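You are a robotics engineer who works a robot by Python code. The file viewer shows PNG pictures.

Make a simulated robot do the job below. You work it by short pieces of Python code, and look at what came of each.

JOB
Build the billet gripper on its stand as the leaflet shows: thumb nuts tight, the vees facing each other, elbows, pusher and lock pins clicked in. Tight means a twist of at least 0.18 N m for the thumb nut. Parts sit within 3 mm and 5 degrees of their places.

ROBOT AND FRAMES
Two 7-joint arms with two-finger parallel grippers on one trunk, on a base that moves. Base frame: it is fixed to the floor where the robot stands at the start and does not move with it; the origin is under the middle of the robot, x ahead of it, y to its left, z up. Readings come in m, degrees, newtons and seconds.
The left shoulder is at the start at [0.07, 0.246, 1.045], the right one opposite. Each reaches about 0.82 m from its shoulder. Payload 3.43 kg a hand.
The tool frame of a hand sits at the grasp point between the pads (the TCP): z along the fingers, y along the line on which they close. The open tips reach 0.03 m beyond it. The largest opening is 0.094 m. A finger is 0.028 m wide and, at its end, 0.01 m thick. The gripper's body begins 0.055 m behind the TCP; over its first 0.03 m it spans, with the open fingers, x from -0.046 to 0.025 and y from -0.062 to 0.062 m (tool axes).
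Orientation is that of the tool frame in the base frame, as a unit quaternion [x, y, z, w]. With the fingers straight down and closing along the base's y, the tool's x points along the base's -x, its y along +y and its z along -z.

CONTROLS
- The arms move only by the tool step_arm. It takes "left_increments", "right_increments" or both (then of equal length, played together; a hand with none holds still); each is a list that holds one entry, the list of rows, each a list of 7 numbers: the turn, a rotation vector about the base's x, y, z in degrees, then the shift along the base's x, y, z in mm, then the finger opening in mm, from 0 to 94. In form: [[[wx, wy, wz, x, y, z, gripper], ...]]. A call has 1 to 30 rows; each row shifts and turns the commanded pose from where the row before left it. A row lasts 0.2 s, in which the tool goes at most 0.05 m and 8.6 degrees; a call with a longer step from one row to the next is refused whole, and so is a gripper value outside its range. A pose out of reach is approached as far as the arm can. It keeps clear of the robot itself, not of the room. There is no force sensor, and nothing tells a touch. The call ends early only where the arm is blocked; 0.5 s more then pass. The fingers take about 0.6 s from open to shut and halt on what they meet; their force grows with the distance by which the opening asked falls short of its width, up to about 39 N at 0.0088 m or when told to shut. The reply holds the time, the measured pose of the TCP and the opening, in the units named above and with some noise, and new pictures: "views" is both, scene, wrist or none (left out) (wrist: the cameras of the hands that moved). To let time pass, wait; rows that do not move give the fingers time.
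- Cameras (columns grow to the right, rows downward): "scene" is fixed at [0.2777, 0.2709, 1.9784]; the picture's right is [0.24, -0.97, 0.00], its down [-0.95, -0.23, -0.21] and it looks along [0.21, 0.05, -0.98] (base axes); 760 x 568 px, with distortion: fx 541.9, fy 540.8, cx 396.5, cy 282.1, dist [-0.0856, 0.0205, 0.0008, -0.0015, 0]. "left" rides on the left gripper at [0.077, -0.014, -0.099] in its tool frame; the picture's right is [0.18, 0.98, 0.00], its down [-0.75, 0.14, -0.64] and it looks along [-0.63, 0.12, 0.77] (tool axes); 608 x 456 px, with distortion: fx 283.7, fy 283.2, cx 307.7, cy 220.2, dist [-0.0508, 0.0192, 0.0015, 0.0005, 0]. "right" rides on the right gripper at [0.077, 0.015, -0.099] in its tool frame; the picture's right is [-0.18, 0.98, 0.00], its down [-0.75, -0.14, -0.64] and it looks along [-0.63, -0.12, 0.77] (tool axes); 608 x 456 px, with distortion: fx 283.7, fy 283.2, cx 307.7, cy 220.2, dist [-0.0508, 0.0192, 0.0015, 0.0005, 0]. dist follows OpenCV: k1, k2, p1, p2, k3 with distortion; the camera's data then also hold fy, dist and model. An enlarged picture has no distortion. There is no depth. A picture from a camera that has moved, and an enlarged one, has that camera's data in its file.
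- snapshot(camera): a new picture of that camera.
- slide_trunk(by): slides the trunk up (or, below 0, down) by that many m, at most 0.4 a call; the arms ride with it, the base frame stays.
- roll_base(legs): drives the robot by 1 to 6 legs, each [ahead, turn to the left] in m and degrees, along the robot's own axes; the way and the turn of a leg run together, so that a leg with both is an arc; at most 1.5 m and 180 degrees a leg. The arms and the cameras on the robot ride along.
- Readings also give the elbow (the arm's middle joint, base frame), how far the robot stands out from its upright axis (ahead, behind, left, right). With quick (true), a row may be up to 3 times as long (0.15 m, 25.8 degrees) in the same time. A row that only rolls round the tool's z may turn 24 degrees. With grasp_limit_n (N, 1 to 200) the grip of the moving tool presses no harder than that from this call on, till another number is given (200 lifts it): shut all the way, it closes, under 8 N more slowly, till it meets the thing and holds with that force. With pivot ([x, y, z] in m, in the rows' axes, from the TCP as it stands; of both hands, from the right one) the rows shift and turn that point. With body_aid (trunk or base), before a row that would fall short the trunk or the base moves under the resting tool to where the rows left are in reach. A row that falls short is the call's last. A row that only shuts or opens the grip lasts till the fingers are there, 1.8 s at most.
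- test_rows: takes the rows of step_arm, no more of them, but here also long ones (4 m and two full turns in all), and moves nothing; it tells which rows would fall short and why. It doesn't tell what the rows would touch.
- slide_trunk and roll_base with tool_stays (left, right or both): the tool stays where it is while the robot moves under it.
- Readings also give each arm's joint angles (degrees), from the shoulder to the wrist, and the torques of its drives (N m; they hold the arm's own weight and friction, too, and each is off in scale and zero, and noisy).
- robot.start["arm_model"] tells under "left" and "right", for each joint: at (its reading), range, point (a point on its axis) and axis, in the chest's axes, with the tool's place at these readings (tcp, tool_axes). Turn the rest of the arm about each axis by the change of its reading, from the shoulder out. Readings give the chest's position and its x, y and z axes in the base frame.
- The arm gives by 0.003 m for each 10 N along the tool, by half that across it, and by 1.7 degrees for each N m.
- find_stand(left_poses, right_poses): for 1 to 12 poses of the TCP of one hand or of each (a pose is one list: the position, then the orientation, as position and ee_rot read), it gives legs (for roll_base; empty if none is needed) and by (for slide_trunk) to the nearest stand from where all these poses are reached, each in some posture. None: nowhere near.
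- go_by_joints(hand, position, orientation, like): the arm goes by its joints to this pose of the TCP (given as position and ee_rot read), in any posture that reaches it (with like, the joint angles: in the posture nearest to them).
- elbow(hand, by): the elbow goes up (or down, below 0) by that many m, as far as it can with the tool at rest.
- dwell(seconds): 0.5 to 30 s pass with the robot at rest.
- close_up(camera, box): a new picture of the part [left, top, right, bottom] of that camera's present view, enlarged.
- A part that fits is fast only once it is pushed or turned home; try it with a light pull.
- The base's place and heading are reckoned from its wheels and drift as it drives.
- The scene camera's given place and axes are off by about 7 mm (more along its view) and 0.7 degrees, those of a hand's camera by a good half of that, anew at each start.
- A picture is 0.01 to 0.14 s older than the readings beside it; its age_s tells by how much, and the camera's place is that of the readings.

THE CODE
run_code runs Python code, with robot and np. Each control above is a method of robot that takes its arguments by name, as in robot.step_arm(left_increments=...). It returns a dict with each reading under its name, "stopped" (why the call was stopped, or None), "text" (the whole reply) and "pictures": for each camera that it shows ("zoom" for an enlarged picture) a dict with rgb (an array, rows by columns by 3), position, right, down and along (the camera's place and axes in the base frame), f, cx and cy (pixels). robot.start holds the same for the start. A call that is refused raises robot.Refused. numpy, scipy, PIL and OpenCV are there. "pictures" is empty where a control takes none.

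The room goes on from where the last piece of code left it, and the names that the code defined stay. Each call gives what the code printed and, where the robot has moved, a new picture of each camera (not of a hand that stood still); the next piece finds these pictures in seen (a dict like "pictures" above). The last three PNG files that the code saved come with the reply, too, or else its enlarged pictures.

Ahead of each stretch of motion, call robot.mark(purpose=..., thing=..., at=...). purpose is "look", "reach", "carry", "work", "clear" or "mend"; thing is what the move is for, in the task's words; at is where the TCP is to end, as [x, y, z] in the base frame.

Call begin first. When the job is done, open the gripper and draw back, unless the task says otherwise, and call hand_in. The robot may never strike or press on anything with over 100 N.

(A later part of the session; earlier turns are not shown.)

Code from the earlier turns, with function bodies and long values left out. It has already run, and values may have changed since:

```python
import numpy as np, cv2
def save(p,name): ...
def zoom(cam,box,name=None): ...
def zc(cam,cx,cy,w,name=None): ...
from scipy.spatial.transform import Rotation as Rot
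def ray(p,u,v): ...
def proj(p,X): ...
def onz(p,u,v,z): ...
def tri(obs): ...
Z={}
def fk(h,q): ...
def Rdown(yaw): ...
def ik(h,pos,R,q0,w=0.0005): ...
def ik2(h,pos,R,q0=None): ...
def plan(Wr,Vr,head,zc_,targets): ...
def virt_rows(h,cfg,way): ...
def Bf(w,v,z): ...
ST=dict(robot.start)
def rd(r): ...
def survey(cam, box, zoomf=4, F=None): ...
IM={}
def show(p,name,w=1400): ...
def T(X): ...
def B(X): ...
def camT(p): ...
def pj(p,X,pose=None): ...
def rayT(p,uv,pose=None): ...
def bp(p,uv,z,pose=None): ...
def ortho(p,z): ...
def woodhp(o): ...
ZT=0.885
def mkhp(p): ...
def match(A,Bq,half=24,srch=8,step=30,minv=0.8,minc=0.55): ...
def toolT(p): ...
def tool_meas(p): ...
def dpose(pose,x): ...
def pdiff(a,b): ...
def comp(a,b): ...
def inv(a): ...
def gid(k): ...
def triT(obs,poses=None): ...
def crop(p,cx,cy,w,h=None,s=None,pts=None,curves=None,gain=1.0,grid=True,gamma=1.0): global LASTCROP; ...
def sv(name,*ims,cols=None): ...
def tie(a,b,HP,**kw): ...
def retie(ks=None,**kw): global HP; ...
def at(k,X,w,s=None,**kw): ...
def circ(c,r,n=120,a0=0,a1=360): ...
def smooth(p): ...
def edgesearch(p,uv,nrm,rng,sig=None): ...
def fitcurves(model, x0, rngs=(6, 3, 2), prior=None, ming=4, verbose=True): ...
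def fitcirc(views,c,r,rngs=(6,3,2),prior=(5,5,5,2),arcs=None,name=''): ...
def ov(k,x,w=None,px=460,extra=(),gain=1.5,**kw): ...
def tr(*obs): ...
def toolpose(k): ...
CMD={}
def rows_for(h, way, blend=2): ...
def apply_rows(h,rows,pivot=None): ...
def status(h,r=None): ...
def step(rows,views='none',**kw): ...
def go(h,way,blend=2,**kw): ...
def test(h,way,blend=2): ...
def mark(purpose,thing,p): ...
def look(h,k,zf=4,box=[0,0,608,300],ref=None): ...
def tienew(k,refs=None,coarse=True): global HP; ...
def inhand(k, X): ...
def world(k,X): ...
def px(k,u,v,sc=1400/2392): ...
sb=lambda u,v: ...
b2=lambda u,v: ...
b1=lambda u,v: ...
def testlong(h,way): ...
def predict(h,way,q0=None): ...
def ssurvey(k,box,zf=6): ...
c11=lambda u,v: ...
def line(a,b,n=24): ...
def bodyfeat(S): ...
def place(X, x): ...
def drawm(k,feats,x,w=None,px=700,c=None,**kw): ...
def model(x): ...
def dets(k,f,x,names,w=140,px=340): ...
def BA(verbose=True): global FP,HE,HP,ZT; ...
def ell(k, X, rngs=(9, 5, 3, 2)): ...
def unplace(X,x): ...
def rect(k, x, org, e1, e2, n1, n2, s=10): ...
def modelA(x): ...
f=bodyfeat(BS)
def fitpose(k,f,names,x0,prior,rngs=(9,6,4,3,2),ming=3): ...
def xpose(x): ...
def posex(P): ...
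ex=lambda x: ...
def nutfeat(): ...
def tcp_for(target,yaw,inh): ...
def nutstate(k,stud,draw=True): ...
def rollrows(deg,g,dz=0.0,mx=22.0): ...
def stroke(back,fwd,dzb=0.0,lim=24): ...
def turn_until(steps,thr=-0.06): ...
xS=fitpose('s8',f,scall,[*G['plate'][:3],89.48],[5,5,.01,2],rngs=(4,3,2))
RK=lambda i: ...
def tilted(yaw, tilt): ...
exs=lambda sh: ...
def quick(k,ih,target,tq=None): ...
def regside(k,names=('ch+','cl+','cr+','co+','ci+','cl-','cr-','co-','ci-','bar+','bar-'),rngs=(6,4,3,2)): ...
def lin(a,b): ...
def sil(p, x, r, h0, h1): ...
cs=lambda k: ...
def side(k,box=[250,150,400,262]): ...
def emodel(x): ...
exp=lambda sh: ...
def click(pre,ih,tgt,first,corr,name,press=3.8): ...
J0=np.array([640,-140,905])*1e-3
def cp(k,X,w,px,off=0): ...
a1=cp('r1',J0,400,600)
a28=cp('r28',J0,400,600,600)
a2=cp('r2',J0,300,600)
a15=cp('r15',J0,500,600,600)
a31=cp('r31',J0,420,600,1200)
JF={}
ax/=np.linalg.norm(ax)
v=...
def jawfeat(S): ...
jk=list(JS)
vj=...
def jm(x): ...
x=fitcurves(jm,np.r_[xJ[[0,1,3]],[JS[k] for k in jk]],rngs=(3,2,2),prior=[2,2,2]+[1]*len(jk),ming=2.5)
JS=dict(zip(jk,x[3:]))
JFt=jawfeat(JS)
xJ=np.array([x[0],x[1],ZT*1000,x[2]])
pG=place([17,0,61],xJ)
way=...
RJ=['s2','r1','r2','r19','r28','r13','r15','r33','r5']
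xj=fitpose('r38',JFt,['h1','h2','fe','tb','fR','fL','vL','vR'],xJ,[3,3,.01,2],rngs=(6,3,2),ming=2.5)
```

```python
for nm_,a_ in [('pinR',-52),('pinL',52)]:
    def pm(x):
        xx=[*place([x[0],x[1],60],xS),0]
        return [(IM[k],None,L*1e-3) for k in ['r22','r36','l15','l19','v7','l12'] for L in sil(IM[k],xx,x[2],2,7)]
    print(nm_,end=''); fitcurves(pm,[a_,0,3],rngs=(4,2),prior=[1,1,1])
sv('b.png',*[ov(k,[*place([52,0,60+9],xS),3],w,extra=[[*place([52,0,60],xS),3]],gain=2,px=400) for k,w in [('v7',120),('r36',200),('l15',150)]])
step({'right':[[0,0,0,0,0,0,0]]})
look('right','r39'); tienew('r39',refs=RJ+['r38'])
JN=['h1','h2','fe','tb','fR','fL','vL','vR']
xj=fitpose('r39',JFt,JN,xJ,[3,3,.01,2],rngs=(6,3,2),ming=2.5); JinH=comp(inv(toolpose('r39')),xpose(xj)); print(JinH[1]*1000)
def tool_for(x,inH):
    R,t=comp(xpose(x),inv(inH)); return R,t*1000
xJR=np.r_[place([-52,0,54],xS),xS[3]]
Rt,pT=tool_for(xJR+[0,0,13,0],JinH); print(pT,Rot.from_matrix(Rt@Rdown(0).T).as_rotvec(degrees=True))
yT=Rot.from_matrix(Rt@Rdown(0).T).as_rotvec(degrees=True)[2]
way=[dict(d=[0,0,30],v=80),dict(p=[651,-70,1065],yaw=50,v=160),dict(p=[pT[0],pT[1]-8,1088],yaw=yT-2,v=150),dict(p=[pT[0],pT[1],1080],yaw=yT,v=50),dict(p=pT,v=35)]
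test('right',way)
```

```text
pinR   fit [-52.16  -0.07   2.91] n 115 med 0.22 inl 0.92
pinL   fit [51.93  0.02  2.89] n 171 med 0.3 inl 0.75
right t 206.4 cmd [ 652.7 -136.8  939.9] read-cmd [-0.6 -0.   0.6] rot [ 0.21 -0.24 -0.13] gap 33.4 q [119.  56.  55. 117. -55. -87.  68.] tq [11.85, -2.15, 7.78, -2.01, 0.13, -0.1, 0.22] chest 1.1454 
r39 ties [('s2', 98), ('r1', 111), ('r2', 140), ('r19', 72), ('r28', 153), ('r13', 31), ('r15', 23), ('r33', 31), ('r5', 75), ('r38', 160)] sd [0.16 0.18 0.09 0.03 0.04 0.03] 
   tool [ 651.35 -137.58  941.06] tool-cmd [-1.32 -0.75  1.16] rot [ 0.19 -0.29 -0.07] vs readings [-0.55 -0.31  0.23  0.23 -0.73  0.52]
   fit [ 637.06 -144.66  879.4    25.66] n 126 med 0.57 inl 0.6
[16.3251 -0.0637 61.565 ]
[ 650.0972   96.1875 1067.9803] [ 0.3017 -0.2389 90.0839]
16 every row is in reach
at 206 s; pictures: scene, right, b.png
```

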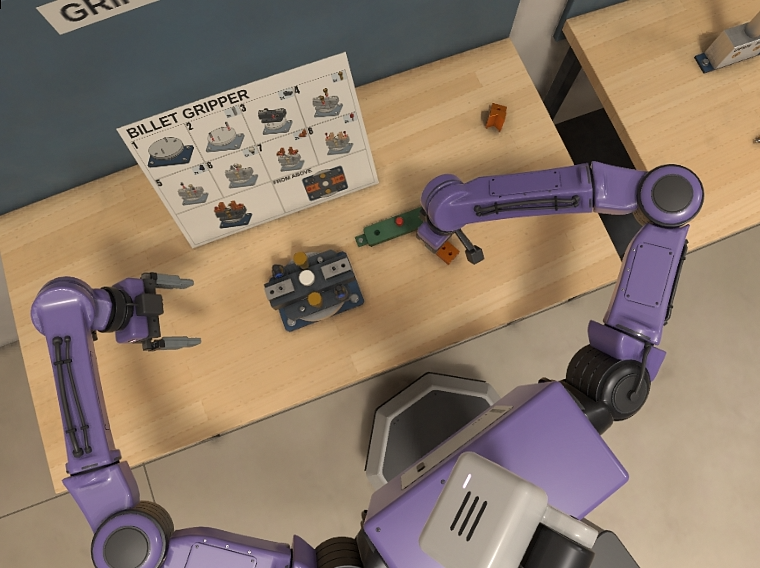

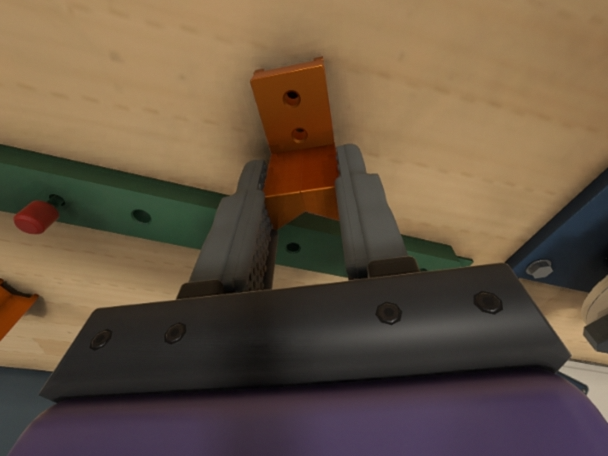

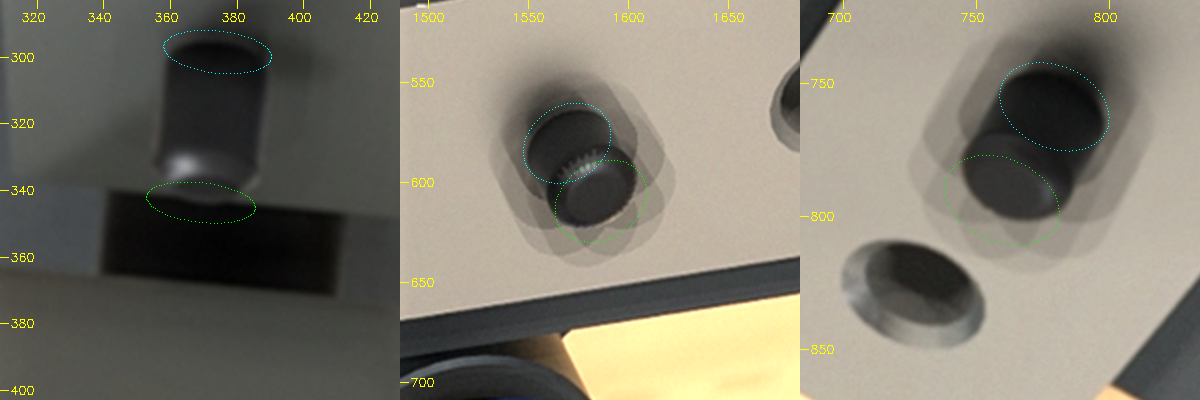

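```python
pT=np.array([650.4,96.4,1066.3]); yT=89.5
way=[dict(d=[0,0,30],v=80),dict(p=[651,-70,1065],yaw=50,v=160),dict(p=[pT[0],pT[1]-8,1088],yaw=yT-2,v=150),dict(p=[pT[0],pT[1],1080],yaw=yT,v=50),dict(p=pT,v=35)]
mark('carry','first vee jaw',pT-[0,0,11.5])
go('right',way)
RB=['s2','r1','r2','l1','l2','l3','r16','r17','l6','l15','r5','l9']
look('right','r40'); tienew('r40',refs=RB); side('v8')
x0=posex(comp(toolpose('r40'),JinH)); print(x0-np.r_[xJR,0,0])
sv('a.png',drawm('r40',JFt,x0,px=900,gain=1.5),drawm('v8',JFt,x0,px=700,gain=1.6))
```

```text
right t 210.1 cmd [ 650.4   96.4 1066.3] read-cmd [-0.2 -1.5 -0.3] rot [-0.2  -0.11 -0.16] gap 33.4 q [ 114.   14.   78.   81.  -32. -107.   23.] tq [17.65, 1.97, 8.93, -4.32, -0.18, 0.05, 0.13] chest 1.1427 
r40 ties [('s2', 264), ('r1', 43), ('r2', 100), ('l1', 73), ('l2', 86), ('l3', 19), ('r16', 163), ('r17', 169), ('l6', 78), ('l15', 77), ('r5', 24), ('l9', 32)] sd [0.11 0.15 0.06 0.06 0.04 0.02] 
   tool [ 650.38   96.31 1066.44] tool-cmd [-0.02 -0.09  0.14] rot [-0.07 -0.   -0.19] vs readings [ 0.15  0.64 -1.02  0.77  0.89  0.37]
lx ties [('s2', 477), ('r1', 125), ('r2', 244), ('l1', 157), ('l2', 195), ('r9', 165), ('l9', 164), ('l6', 172), ('l12', 145), ('r16', 135), ('l20', 522)] sd [0.05 0.06 0.04 0.02 0.02 0.02] 
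   tool [ 655.32  352.41 1079.78] tool-cmd [ 0.32  2.41 -0.22] rot [-0.06  0.03 -0.09] vs readings [-0.1  -0.13 -0.81 -0.02  0.35 -0.74]
   left cam moved [-0.33 -0.12 -0.1   0.55 -0.16  0.29]
[ 0.1051 -0.3304 11.5779 -0.7739 -0.4174 -0.0371]
at 210 s; pictures: scene, right, a.png
```

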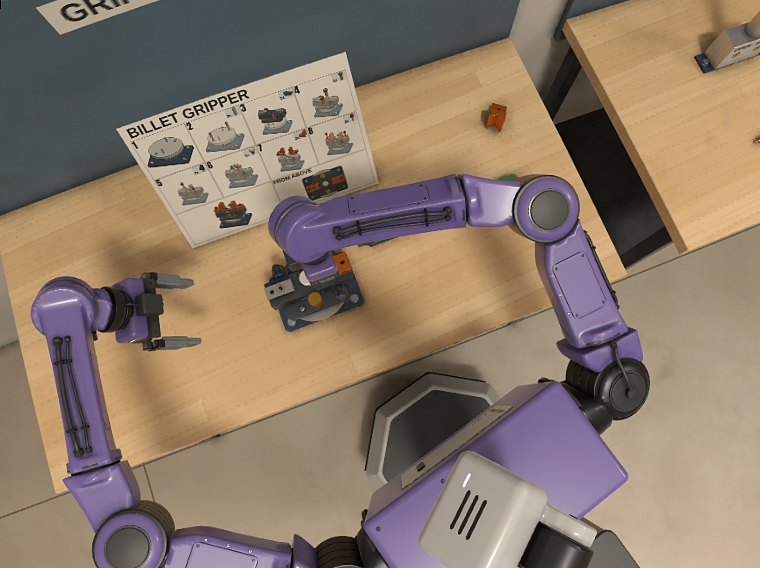

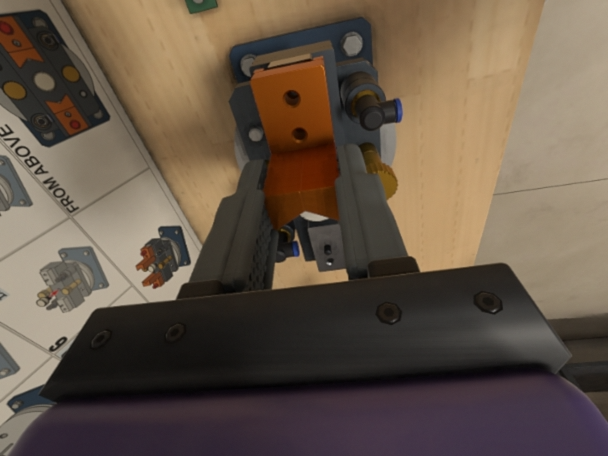

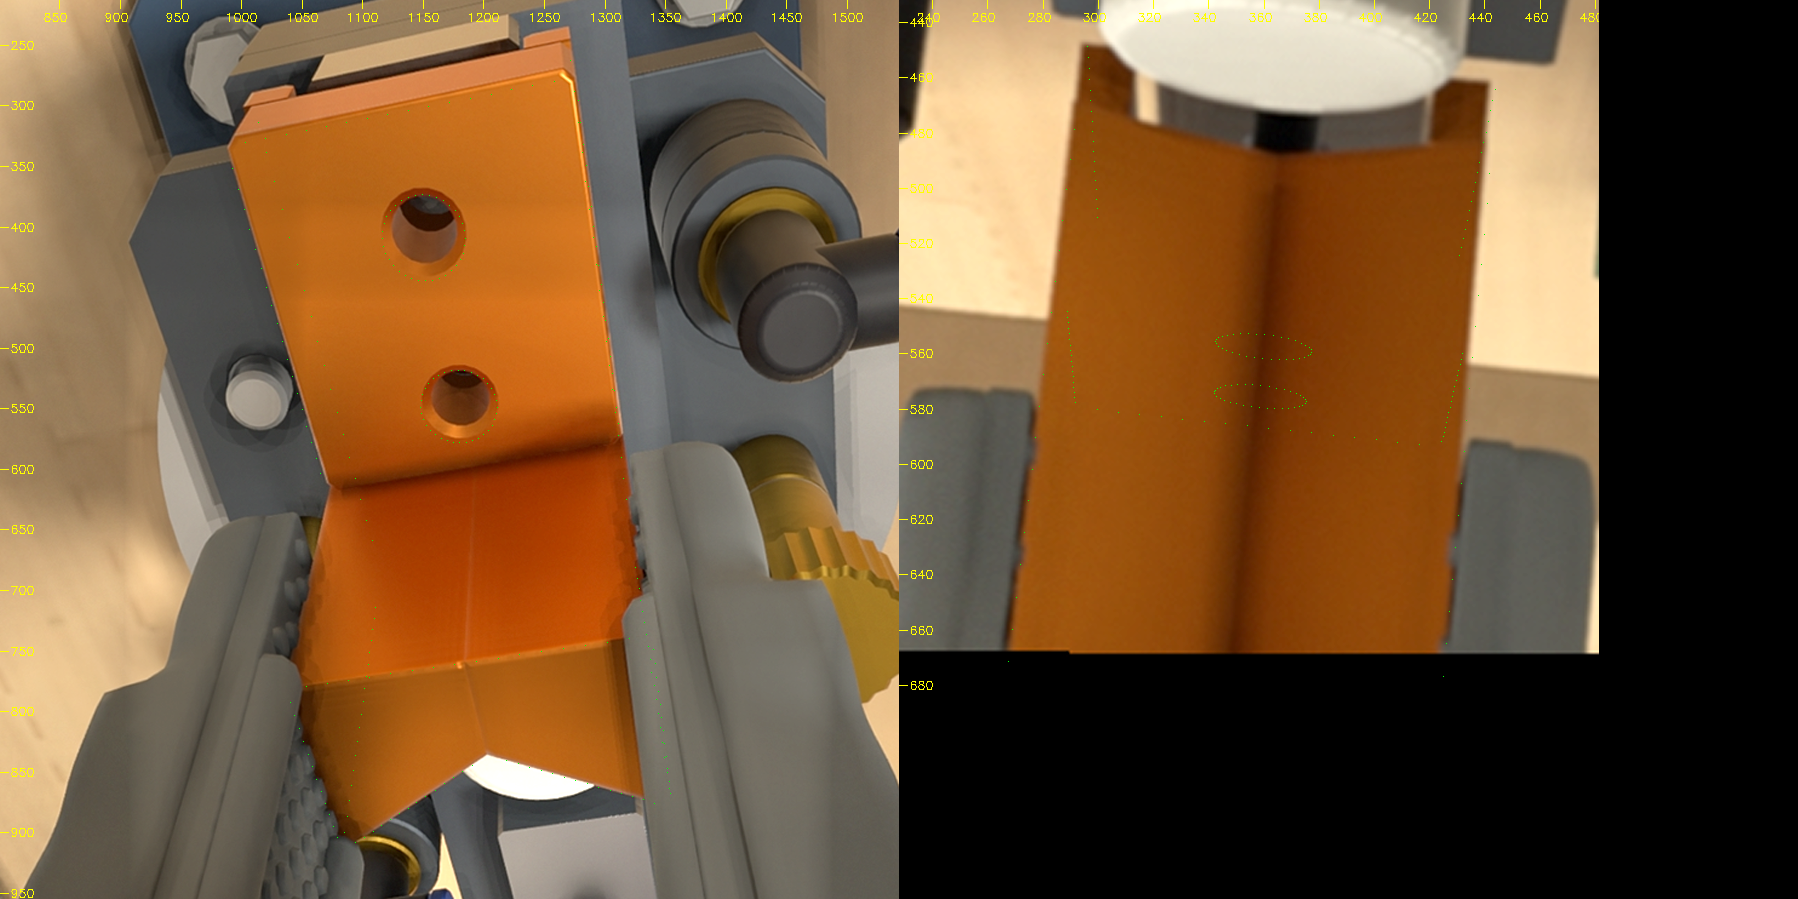

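```python
JFt['feb']=line([JS['fx'],-11,6],[JS['fx'],11,6],16)
JFt['eLs']=line([JS['tx'],JS['hw'],8],[JS['tx'],JS['hw'],26],14); JFt['eRs']=line([JS['tx'],-JS['hw'],8],[JS['tx'],-JS['hw'],26],14)
def jfit(views,x0,rngs=(8,5,3,2)):
    return fitcurves(lambda x:[(IM[k],None,place(JFt[n],x)*1e-3) for k,ns in views for n in ns],x0,rngs=rngs,prior=[2,2,2,1,1,1],ming=2.5)
xj=jfit([('r40',['h1','h2','fe','fR','fL','vL','vR','tb']),('v8',['eLs','eRs'])],x0); print(xj-np.r_[xJR,0,0])
xb=fitpose('r40',f,['port-','fl-','ch+','cl+','cr+'],xS,[2,2,.01,.01],rngs=(3,2)); print(xb-xS)
sv('a.png',drawm('r40',JFt,xj,px=900,gain=1.5),drawm('v8',JFt,xj,px=700,gain=1.6))
```

```text
fit [ 649.79   78.94 1005.78   88.94   -0.7     0.35] n 193 med 0.42 inl 0.62
[-0.3538 -1.2935 12.4663 -0.5237 -0.7041  0.352 ]
   fit [650.78 132.32 939.32  89.7 ] n 143 med 0.28 inl 0.8
[0.1526 0.0885 0.0007 0.2342]
at 210 s; pictures: a.png
```

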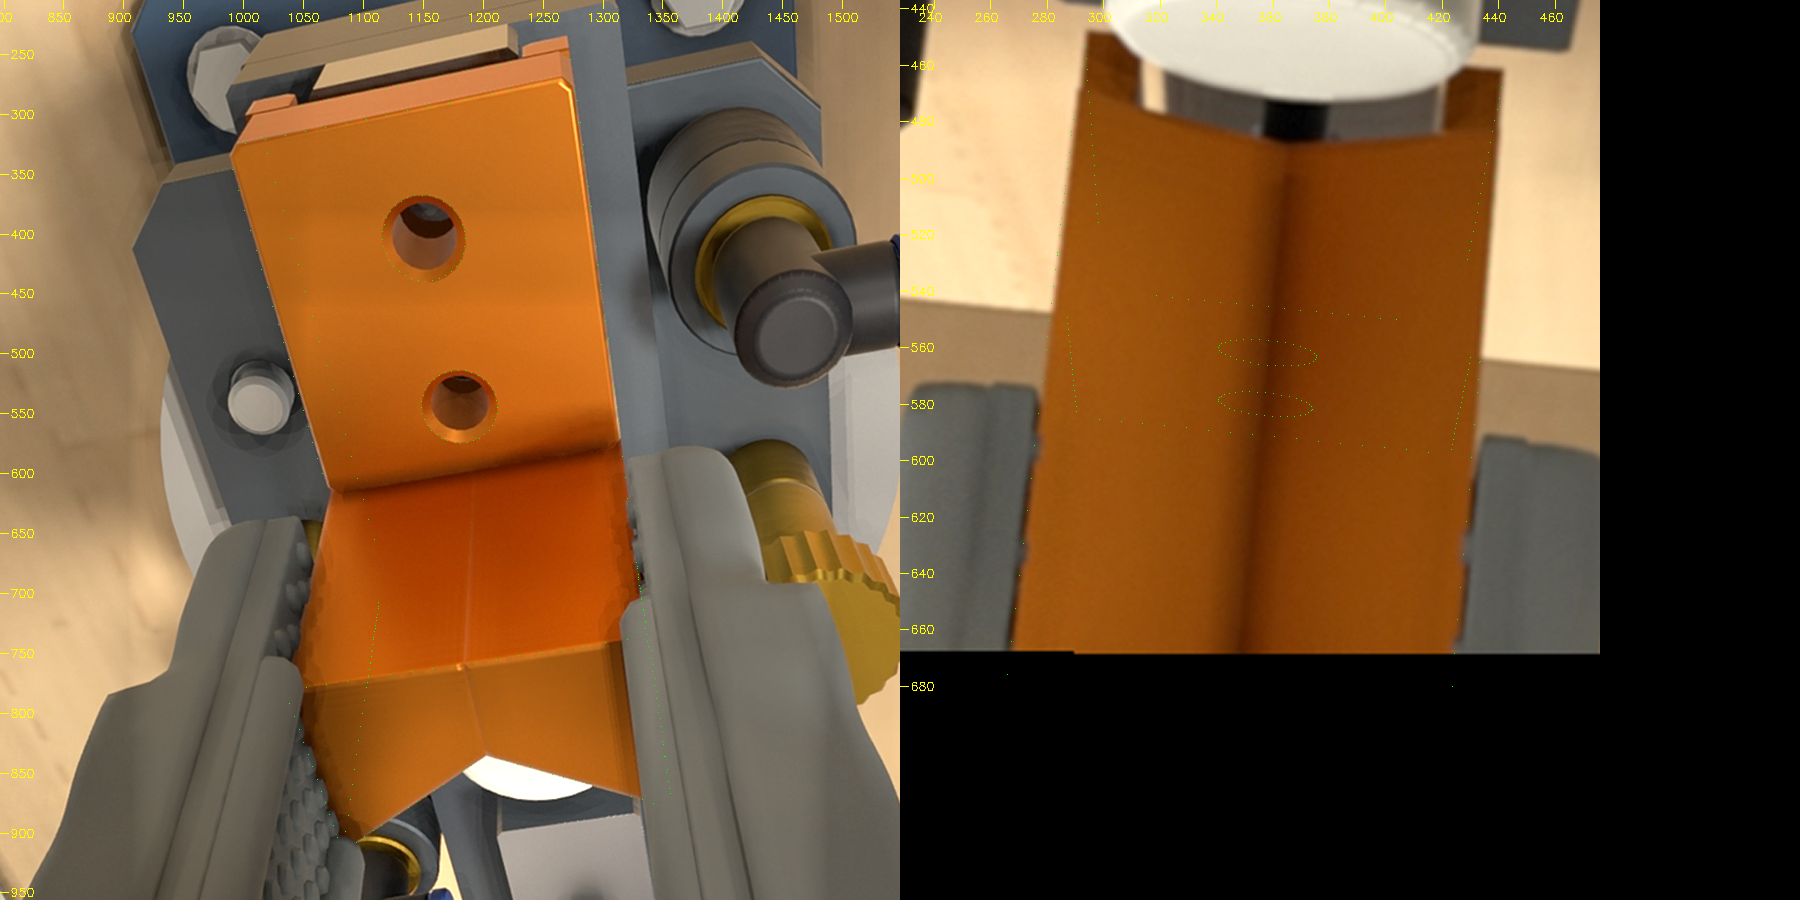

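```python
for s,n in((1,'L'),(-1,'R')):
    a=np.array([JS['vx'],0,6.]); b=np.array([JS['tx'],s*JS['hw'],6.]); JFt['vb'+n]=line(a+(b-a)*.25,a+(b-a)*.68,14)
xj=jfit([('r40',['h1','h2','fe','feb','fR','fL','vL','vR','tb']),('v8',['eLs','eRs','vbL','vbR'])],xj,rngs=(6,4,3,2)); print(xj-np.r_[xJR,0,0])
print('pin hole at underside',place([0,0,6],xj)-place([0,0,6],xJR))
sv('a.png',drawm('r40',JFt,xj,px=900,gain=1.5),drawm('v8',JFt,xj,px=700,gain=1.6))
```

```text
fit [ 649.73   78.83 1005.5    88.95   -1.14    0.54] n 237 med 0.42 inl 0.71
[-0.4116 -1.4047 12.183  -0.5129 -1.1405  0.5371]
pin hole at underside [-0.3554 -1.2853 12.1815]
at 210 s; pictures: a.png
```

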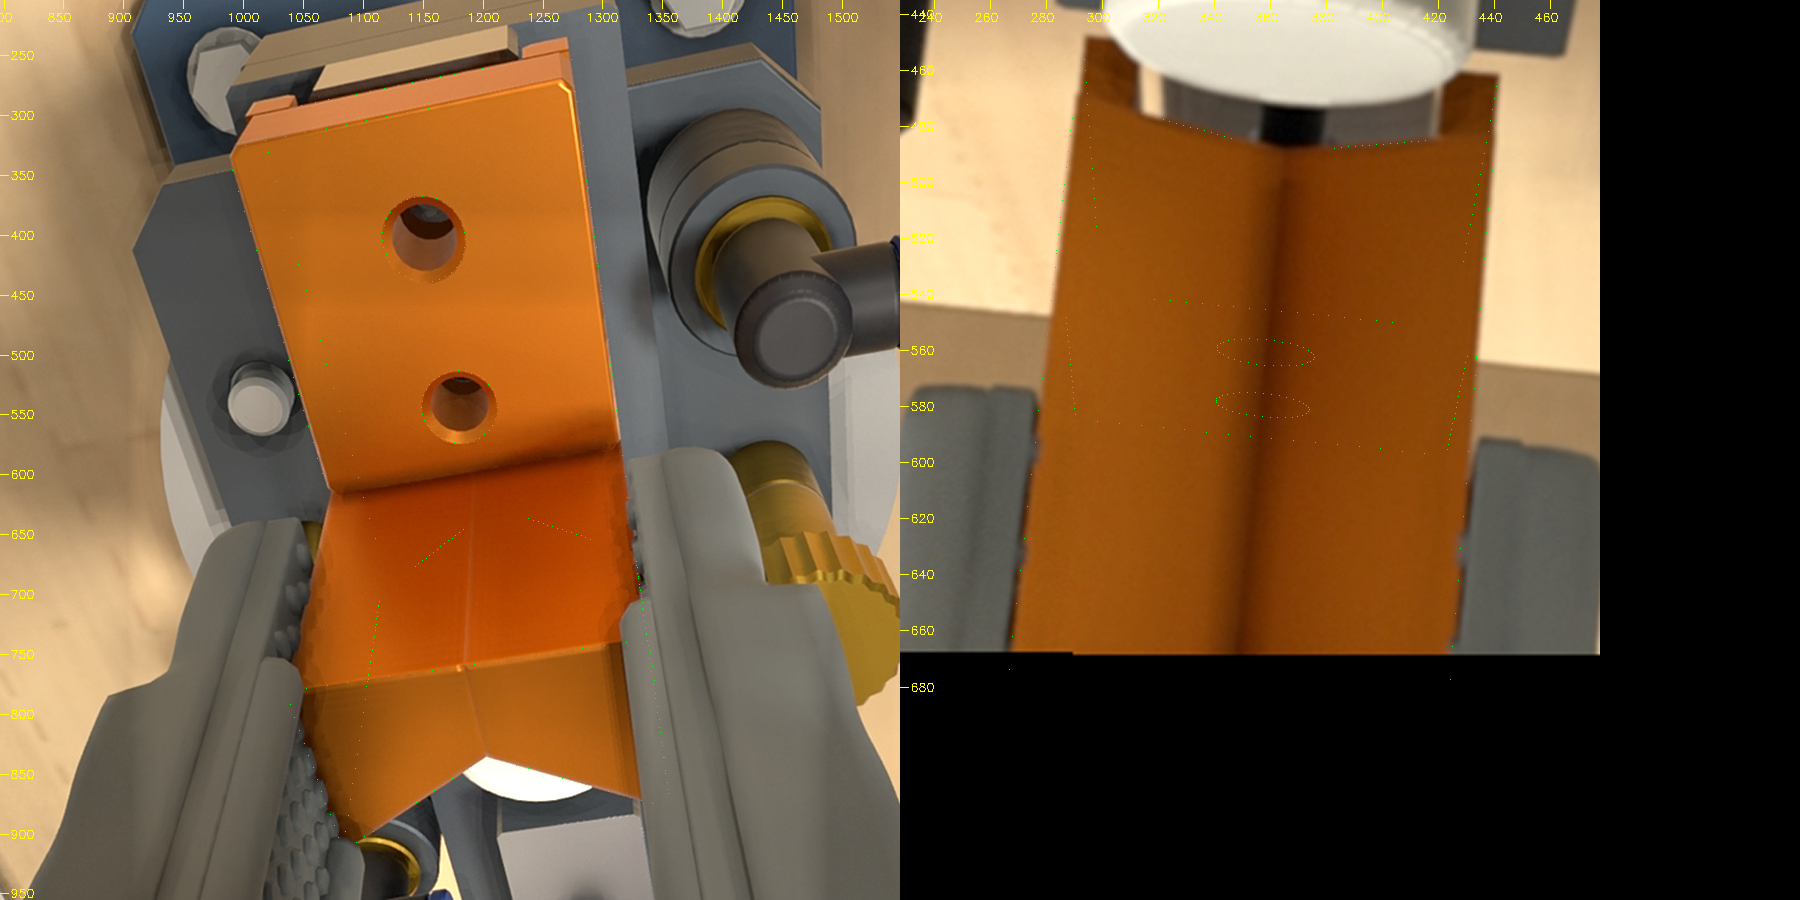

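```python
def correct(k,xnow,xwant,tiltgain=0.6,piv=(0,0,6)):
    # command change that takes the held part from xnow to xwant, turning about a point of the part
    pw=place(np.array(piv,float),xnow); pt=place(np.array(piv,float),xwant)
    rv=np.array([-xnow[4]*tiltgain,-xnow[5]*tiltgain,xwant[3]-xnow[3]]); dR=Rot.from_rotvec(rv,degrees=True).as_matrix()
    t=toolpose(k)[1]*1000; d=pt+dR@(t-pw)-t
    return d,dR@CMD['right']['R']
JinH=comp(inv(toolpose('r40')),xpose(xj))
d,R1=correct('r40',xj,xJR+[0,0,9,0]); print(d)
go('right',[dict(d=d,R=R1,t=0.4)],blend=0)
look('right','r41'); tienew('r41',refs=RB+['r40'])
xj=posex(comp(toolpose('r41'),JinH)); print(xj-np.r_[xJR,0,0],place([0,0,6],xj)-place([0,0,6],xJR))
sv('a.png',drawm('r41',JFt,xj,px=800,gain=1.5))
```

```text
[-0.1067  0.6311 -2.9761]
right t 210.8 cmd [ 650.3   97.  1063.3] read-cmd [ 1.2 -1.   0.1] rot [ 0.04 -0.08  0.15] gap 33.4 q [ 114.   14.   78.   82.  -33. -106.   22.] tq [17.68, 2.24, 9.5, -4.2, -0.17, 0.05, 0.11] chest 1.1427 
r41 ties [('s2', 249), ('r1', 40), ('r2', 91), ('l1', 67), ('l2', 81), ('l3', 18), ('r16', 159), ('r17', 163), ('l6', 79), ('l15', 74), ('r5', 25), ('l9', 28), ('r40', 283)] sd [0.1  0.14 0.06 0.05 0.03 0.02] 
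   tool [ 650.7    96.4  1063.23] tool-cmd [ 0.4  -0.63 -0.09] rot [-0.02  0.02  0.08] vs readings [-0.28  0.71 -1.32  0.06  0.1   0.12]
[ 0.4575 -0.528   8.7526  0.2677 -0.4102  0.2296] [ 0.4816 -0.4851  8.7524]
at 211 s; pictures: scene, right, a.png
```

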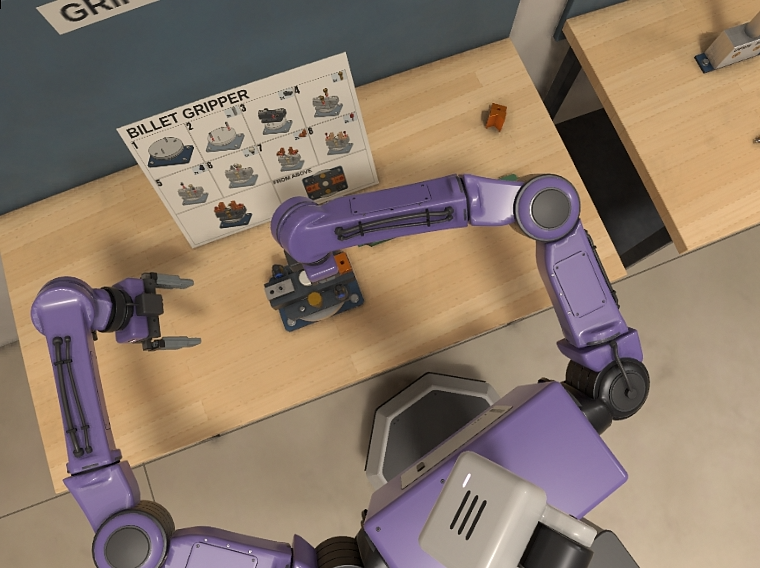

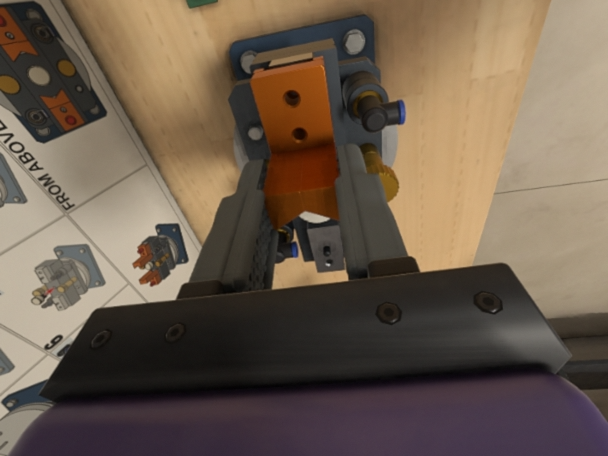

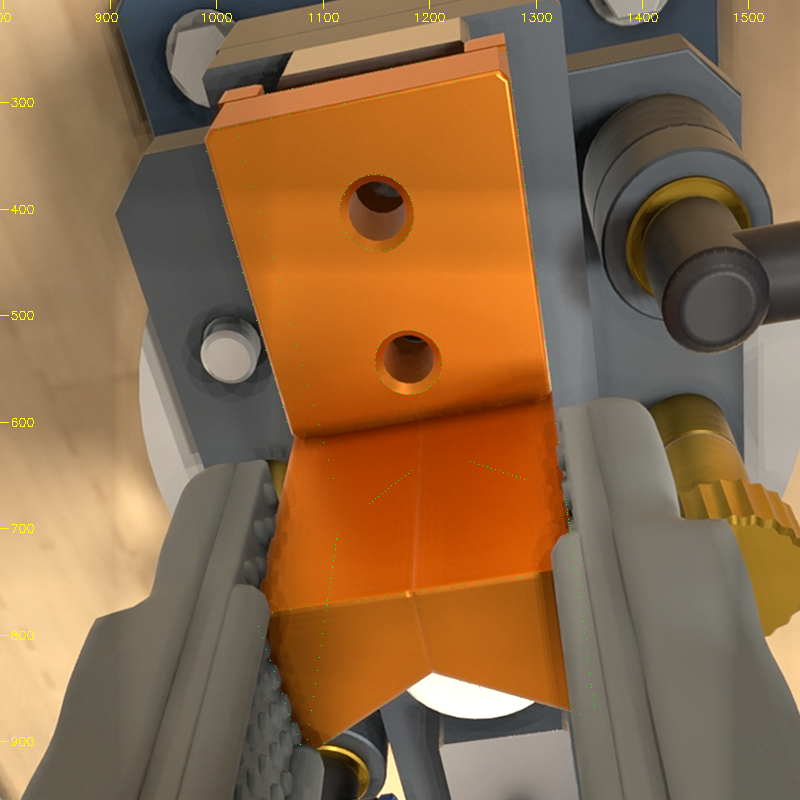

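```python
def jstate(k,xT,tq0):
    look('right',k); tienew(k,refs=RB+['r40'])
    x=posex(comp(toolpose(k),JinH)); print('   jaw',(x-np.r_[xT,0,0]).round(2),(np.array(ST['right_joint torques'])-tq0).round(2)); return x
tq0=np.array(ST['right_joint torques'])
go('right',[dict(d=[-0.4,0.4,-1.2],turn=-0.15,t=0.2),dict(d=[0,0,-3.8],v=12)],blend=0); xj=jstate('r42',xJR,tq0)
if xj[2]-xJR[2]<4.9:
    go('right',[dict(d=[0,0,-(xj[2]-xJR[2])-1.8],v=12)],blend=0); xj=jstate('r43',xJR,tq0)
k=[k for k in IM if k.startswith('r4')][-1]
sv('a.png',drawm(k,JFt,xj,px=800,gain=1.5))
```

```text
right t 211.9 cmd [ 649.9   97.4 1058.3] read-cmd [ 0.4 -0.8  0.4] rot [-0.01  0.03 -0.37] gap 33.4 q [ 114.   14.   78.   83.  -34. -105.   22.] tq [17.63, 2.19, 9.04, -4.16, -0.13, 0.01, 0.15] chest 1.1427 
r42 ties [('s2', 254), ('r1', 41), ('r2', 99), ('l1', 67), ('l2', 80), ('l3', 18), ('r16', 156), ('r17', 170), ('l6', 71), ('l15', 70), ('r5', 24), ('l9', 28), ('r40', 274)] sd [0.11 0.14 0.06 0.05 0.03 0.02] 
   tool [ 650.09   96.3  1059.1 ] tool-cmd [ 0.2  -1.13  0.77] rot [ 0.05 -0.02 -0.21] vs readings [ 0.73 -0.15  0.47  0.26 -0.62  0.32]
   jaw [-0.23 -0.56  4.6  -0.16 -0.34  0.19] [-0.05 -0.05 -0.46  0.04  0.04 -0.04  0.04]
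right t 212.7 cmd [ 649.9   97.4 1051.9] read-cmd [ 0.7 -0.8  4.3] rot [-0.06 -0.12 -0.37] gap 33.4 q [ 114.   14.   77.   83.  -34. -104.   22.] tq [14.92, 0.26, 7.44, -3.5, 0.33, 0.16, 0.17] chest 1.1429 
r43 ties [('s2', 245), ('r1', 40), ('r2', 90), ('l1', 61), ('l2', 74), ('l3', 15), ('r16', 158), ('r17', 166), ('l6', 66), ('l15', 65), ('r5', 25), ('l9', 24), ('r40', 263)] sd [0.12 0.14 0.06 0.05 0.03 0.02] 
   tool [ 650.01   96.71 1054.77] tool-cmd [ 0.12 -0.73  2.85] rot [-0.03 -0.23 -0.23] vs readings [ 0.4  -1.31  0.59  0.15  0.3  -0.23]
   jaw [-0.09 -0.23  0.29 -0.19 -0.42 -0.02] [-2.76 -1.98 -2.06  0.7   0.5   0.11  0.06]
at 213 s; pictures: scene, right, a.png
```

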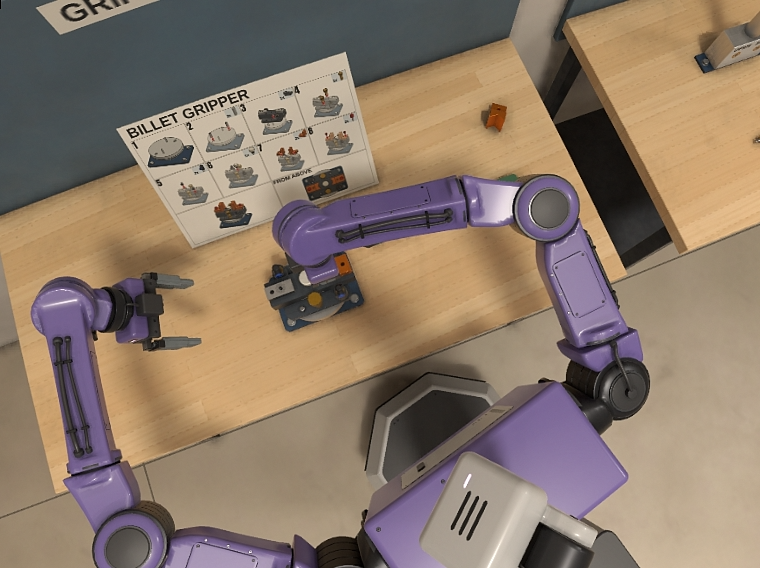

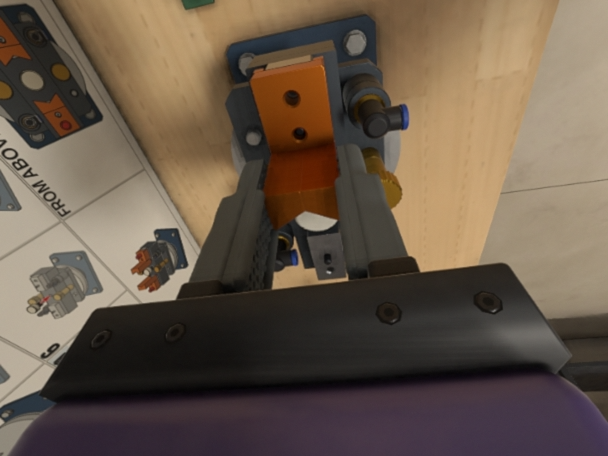

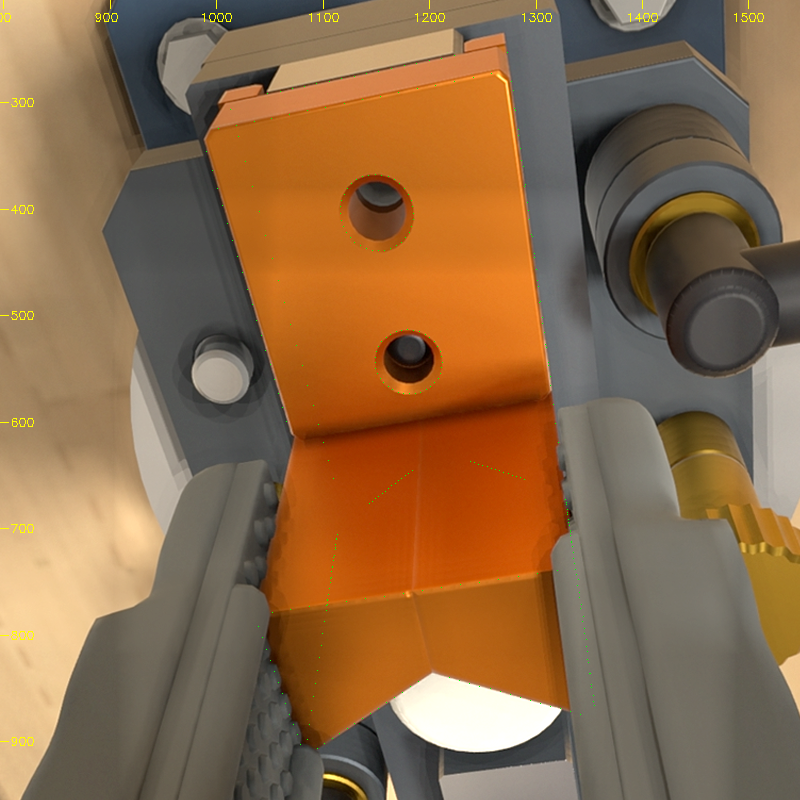

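```python
ssurvey('s10',[440,75,560,165])
Zj={**Z['s_jaw'],'pose':IM['s2']['pose']}
tL=bp(Zj,[298,272],ZT+0.0559)*1000; tR=bp(Zj,[481,322],ZT+0.0559)*1000; h1=bp(Zj,[411,179],ZT+0.018)*1000
dv=tL-tR; hd=np.degrees(np.arctan2(dv[1],dv[0]))+90; print(tL,tR,h1,np.linalg.norm(dv),hd)
m=(tL+tR)/2; xJ2=np.array([*(m[:2]-28.7*np.array([np.cos(np.radians(hd)),np.sin(np.radians(hd))])),ZT*1000,hd])
xJ2=fitpose('s10',JFt,['fe','tb','vL','vR','tL','tR','vbL','vbR','eL','eR'],xJ2,[3,3,.01,3],rngs=(4,3,2),ming=2.5)
sv('a.png',drawm('s10',JFt,xJ2,px=500,gain=1.6),drawm('r36',JFt,xJ2,px=500,gain=1.6),drawm('r28',JFt,xJ2,px=500,gain=1.6))
pG=place([17,0,61],xJ2); yG=xJ2[3]-180; print(pG,yG)
xJL=np.r_[place([52,0,54],xS),xS[3]-180]
w3=[dict(d=[0,0,36]),dict(p=[760,-130,1070],yaw=30),dict(p=[pG[0],pG[1],1010],yaw=yG),dict(p=pG),dict(d=[0,0,50]),dict(p=[770,-130,1110],yaw=25),dict(p=[651,167,1125],yaw=89.5),dict(p=[651,167,1054])]
testlong('right',w3); predict('right',w3)
```

```text
[ 861.2689 -342.8208  935.2986] [ 840.7087 -368.6476  935.2986] [ 888.0696 -384.1586  897.3986] 33.01133857268328 141.47732413770936
   fit [ 873.43 -373.17  879.4   141.52] n 152 med 0.28 inl 0.88
[ 860.1251 -362.5936  940.3986] -38.48157209779802
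every row is in reach
[ 649.8933   97.4311 1087.9241] [ 120.   12.   74.   80.  -27. -104.   19.] 0.0 [ 0.545  -0.2241  1.2799]
[ 760. -130. 1070.] [ 126.   41.   58.   85.  -30. -104.   53.] 0.0 [ 0.5245 -0.3692  1.2685]
[ 860.1251 -362.5936 1010.    ] [ 119.   47.   43.   54.  -29. -100.   79.] 0.0 [ 0.5273 -0.3973  1.227 ]
[ 860.1251 -362.5936  940.3986] [113.  47.  42.  55. -33. -89.  75.] 0.0 [ 0.5343 -0.3975  1.2033]
[ 860.1251 -362.5936  990.3986] [118.  47.  41.  54. -29. -96.  78.] 0.0 [ 0.5289 -0.3969  1.2232]
[ 770. -130. 1110.] [ 129.   38.   58.   79.  -24. -110.   57.] 0.0 [ 0.5222 -0.356   1.2836]
[ 651.  167. 1125.] [ 119.   -5.   77.   56.  -19. -115.   21.] 0.0 [ 0.5242 -0.1413  1.2754]
[ 651.  167. 1054.] [ 112.   -2.   76.   64.  -30. -106.   20.] 0.0 [ 0.543  -0.1509  1.2447]
at 213 s; pictures: scene, a.png
```

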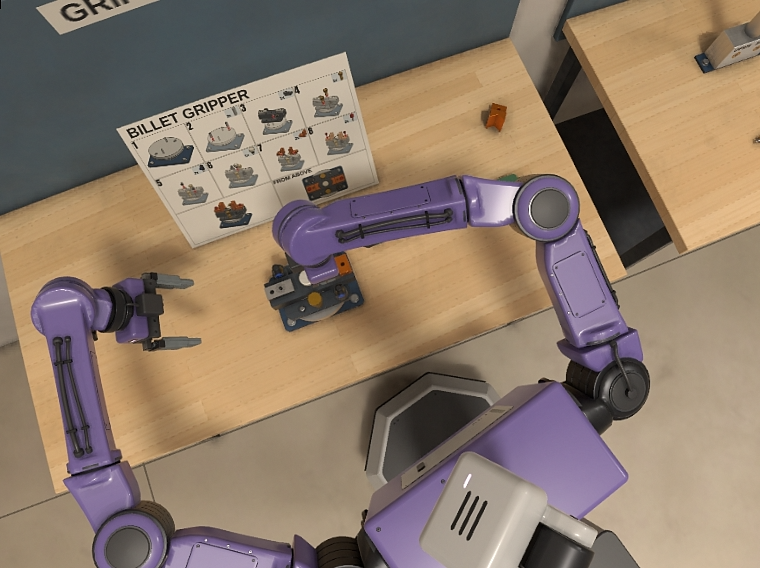

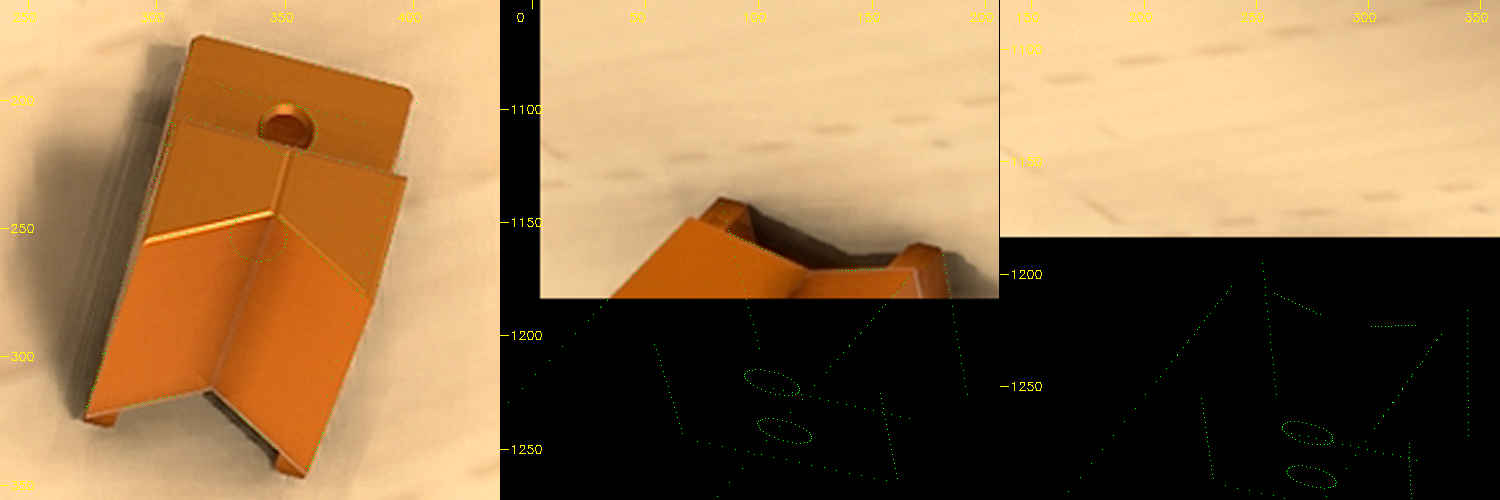

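```python
mark('clear','first vee jaw',CMD['right']['p']+[0,0,40])
step({'right':[[0,0,0,0,0,0,44]]})
mark('reach','second vee jaw',pG)
way=[dict(d=[0,0,42],v=110),dict(p=[735,-140,1075],yaw=25,v=200,w=41,g=50),dict(p=[pG[0]-4,pG[1]+6,1012],yaw=yG+2,v=200,w=41,g=54),dict(p=[pG[0]+0.5,pG[1]+0.5,988],yaw=yG,v=90)]
test('right',way); go('right',way)
RF=['s2','r1','r2','r19','r26','r33','r13','r7','s3_rack']
IM['s10']['notie']=False
look('right','r44'); tienew('r44',refs=RF+['s10'])
JV=['vL','vR','tb','vbL','vbR','eL','eR','tL','tR']
xj=fitpose('r44',JFt,JV,xJ2,[3,3,.01,2],rngs=(8,5,3,2),ming=2.5); print(inhand('r44',place([17,0,61],xj)))
sv('a.png',drawm('r44',JFt,xj,px=800,gain=1.3))
```

```text
right t 213.9 cmd [ 649.9   97.4 1051.9] read-cmd [-0.  -0.3  0.7] rot [ 0.04  0.18 -0.37] gap 44.4 q [ 113.   14.   77.   83.  -34. -104.   22.] tq [18.12, 2.13, 8.95, -4.02, -0.11, 0.01, 0.16] chest 1.1427 
21 every row is in reach
right t 218.7 cmd [ 860.6 -362.1  988. ] read-cmd [-0.9 -0.2 -0.1] rot [ 0.07  0.09 -0.29] gap 53.2 q [115.  49.  47.  55. -33. -97.  80.] tq [18.19, -4.92, 6.95, -5.0, -0.07, 0.0, 0.11] chest 1.148 
r44 ties [('s2', 168), ('r1', 82), ('r2', 104), ('r19', 65), ('r26', 34), ('r33', 51), ('r13', 27), ('r7', 57), ('s10', 142)] sd [0.26 0.26 0.13 0.06 0.06 0.03] 
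   tool [ 859.22 -361.45  987.85] tool-cmd [-1.41  0.65 -0.15] rot [ 0.04  0.12 -0.17] vs readings [0.01 0.63 1.15 0.09 0.04 0.08]
   fit [ 873.68 -373.09  879.4   142.05] n 136 med 0.14 inl 0.78
[-1.659  -0.2266 47.4461]
at 219 s; pictures: scene, right, a.png
```

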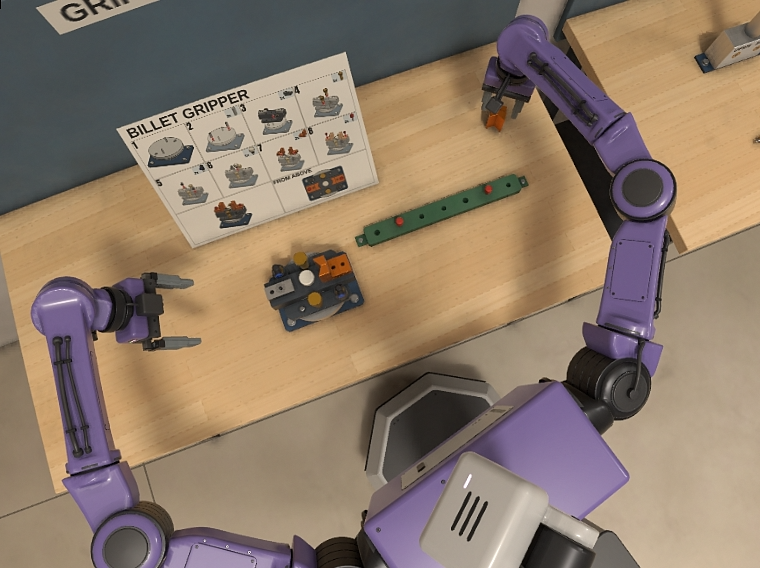

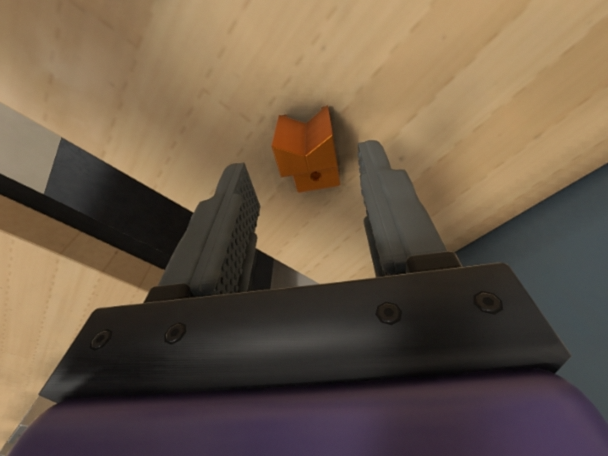

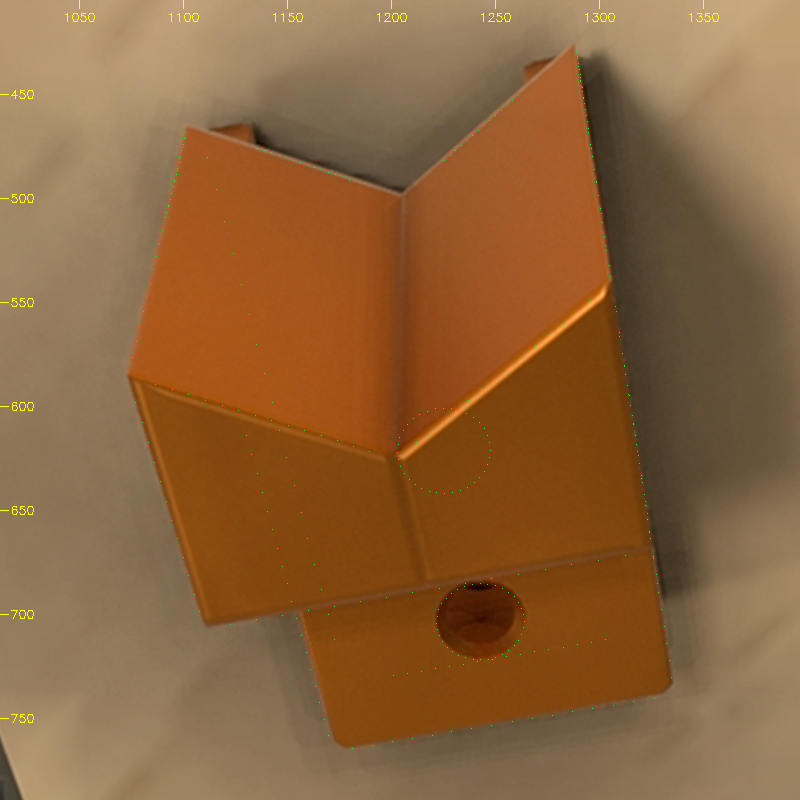

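```python
xJ2=fitcurves(lambda x:[(IM[k],None,place(JFt[n],[x[0],x[1],ZT*1000,x[2]])*1e-3) for k,ns in [('r44',JV+['h1','fe']),('s10',JV+['fe'])] for n in ns],xj[[0,1,3]],rngs=(3,2),ming=2.5); xJ2=np.array([xJ2[0],xJ2[1],ZT*1000,xJ2[2]])
pG=place([17,0,61],xJ2); e=pG-toolpose('r44')[1]*1000; print(e)
go('right',[dict(d=[e[0]*0.7,e[1]*0.7,e[2]-0.3],yaw=xJ2[3]-180+0.1,v=65,g=46)],blend=1)
look('right','r45'); tienew('r45',refs=RF+['s10','r44']); e=inhand('r45',pG); print(e)
x45=jfit([('r45',JV)],np.r_[xJ2,0,0],rngs=(5,3,2)); print(x45-np.r_[xJ2,0,0])
if abs(e[1])<1.5:
    step({'right':[[0,0,0,0,0,0,0]]})
    look('right','r46'); tienew('r46',refs=RF+['s10','r44'])
    x46=jfit([('r46',['vL','vR','tb','vbL','vbR'])],x45,rngs=(8,5,3,2)); print(x46-x45)
    sv('a.png',drawm('r45',JFt,np.r_[xJ2,0,0],px=700,gain=1.3),drawm('r46',JFt,x46,px=700,gain=1.3))
```

```text
fit [ 873.53 -372.92  142.1 ] n 332 med 0.31 inl 0.8
[  0.901   -1.0331 -47.4491]
right t 220.3 cmd [ 861.3 -362.8  940.3] read-cmd [-1.3  0.4  0.3] rot [-0.03  0.16  0.17] gap 46.2 q [110.  49.  46.  55. -35. -90.  76.] tq [18.38, -3.26, 6.77, -4.6, -0.13, 0.06, 0.17] chest 1.148 
r45 ties [('s2', 131), ('r1', 64), ('r2', 81), ('r19', 61), ('r26', 23), ('r33', 46), ('r13', 15), ('r7', 52), ('s10', 129), ('r44', 152)] sd [0.25 0.26 0.13 0.05 0.05 0.03] 
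   tool [ 859.79 -362.46  940.64] tool-cmd [-1.47  0.36  0.39] rot [0.   0.2  0.16] vs readings [-0.21  0.45 -0.49  0.55 -0.27  0.85]
[-0.2767  0.1841  0.2426]
   fit [ 873.34 -372.9   879.25  141.99    0.26    0.4 ] n 138 med 0.2 inl 0.72
[-0.1905  0.0262 -0.147  -0.1087  0.2552  0.3965]
right t 221.4 cmd [ 861.3 -362.8  940.3] read-cmd [-1.4  0.5  0.6] rot [-0.23 -0.12  0.06] gap 33.3 q [111.  49.  46.  55. -36. -90.  76.] tq [17.8, -3.79, 6.61, -5.11, -0.06, -0.02, 0.16] chest 1.148 
r46 ties [('s2', 137), ('r1', 71), ('r2', 86), ('r19', 64), ('r26', 23), ('r33', 48), ('r13', 16), ('r7', 52), ('s10', 133), ('r44', 143)] sd [0.26 0.26 0.13 0.05 0.05 0.03] 
   tool [ 859.64 -362.26  940.85] tool-cmd [-1.62  0.56  0.6 ] rot [-0.18 -0.1   0.15] vs readings [-0.04  0.49  0.39  0.44 -0.07  0.02]
   fit [ 873.24 -373.15  879.34  141.96   -0.33    0.52] n 76 med 0.06 inl 0.93
[-0.1048 -0.2543  0.0844 -0.0314 -0.5895  0.1268]
at 221 s; pictures: scene, right, a.png
```

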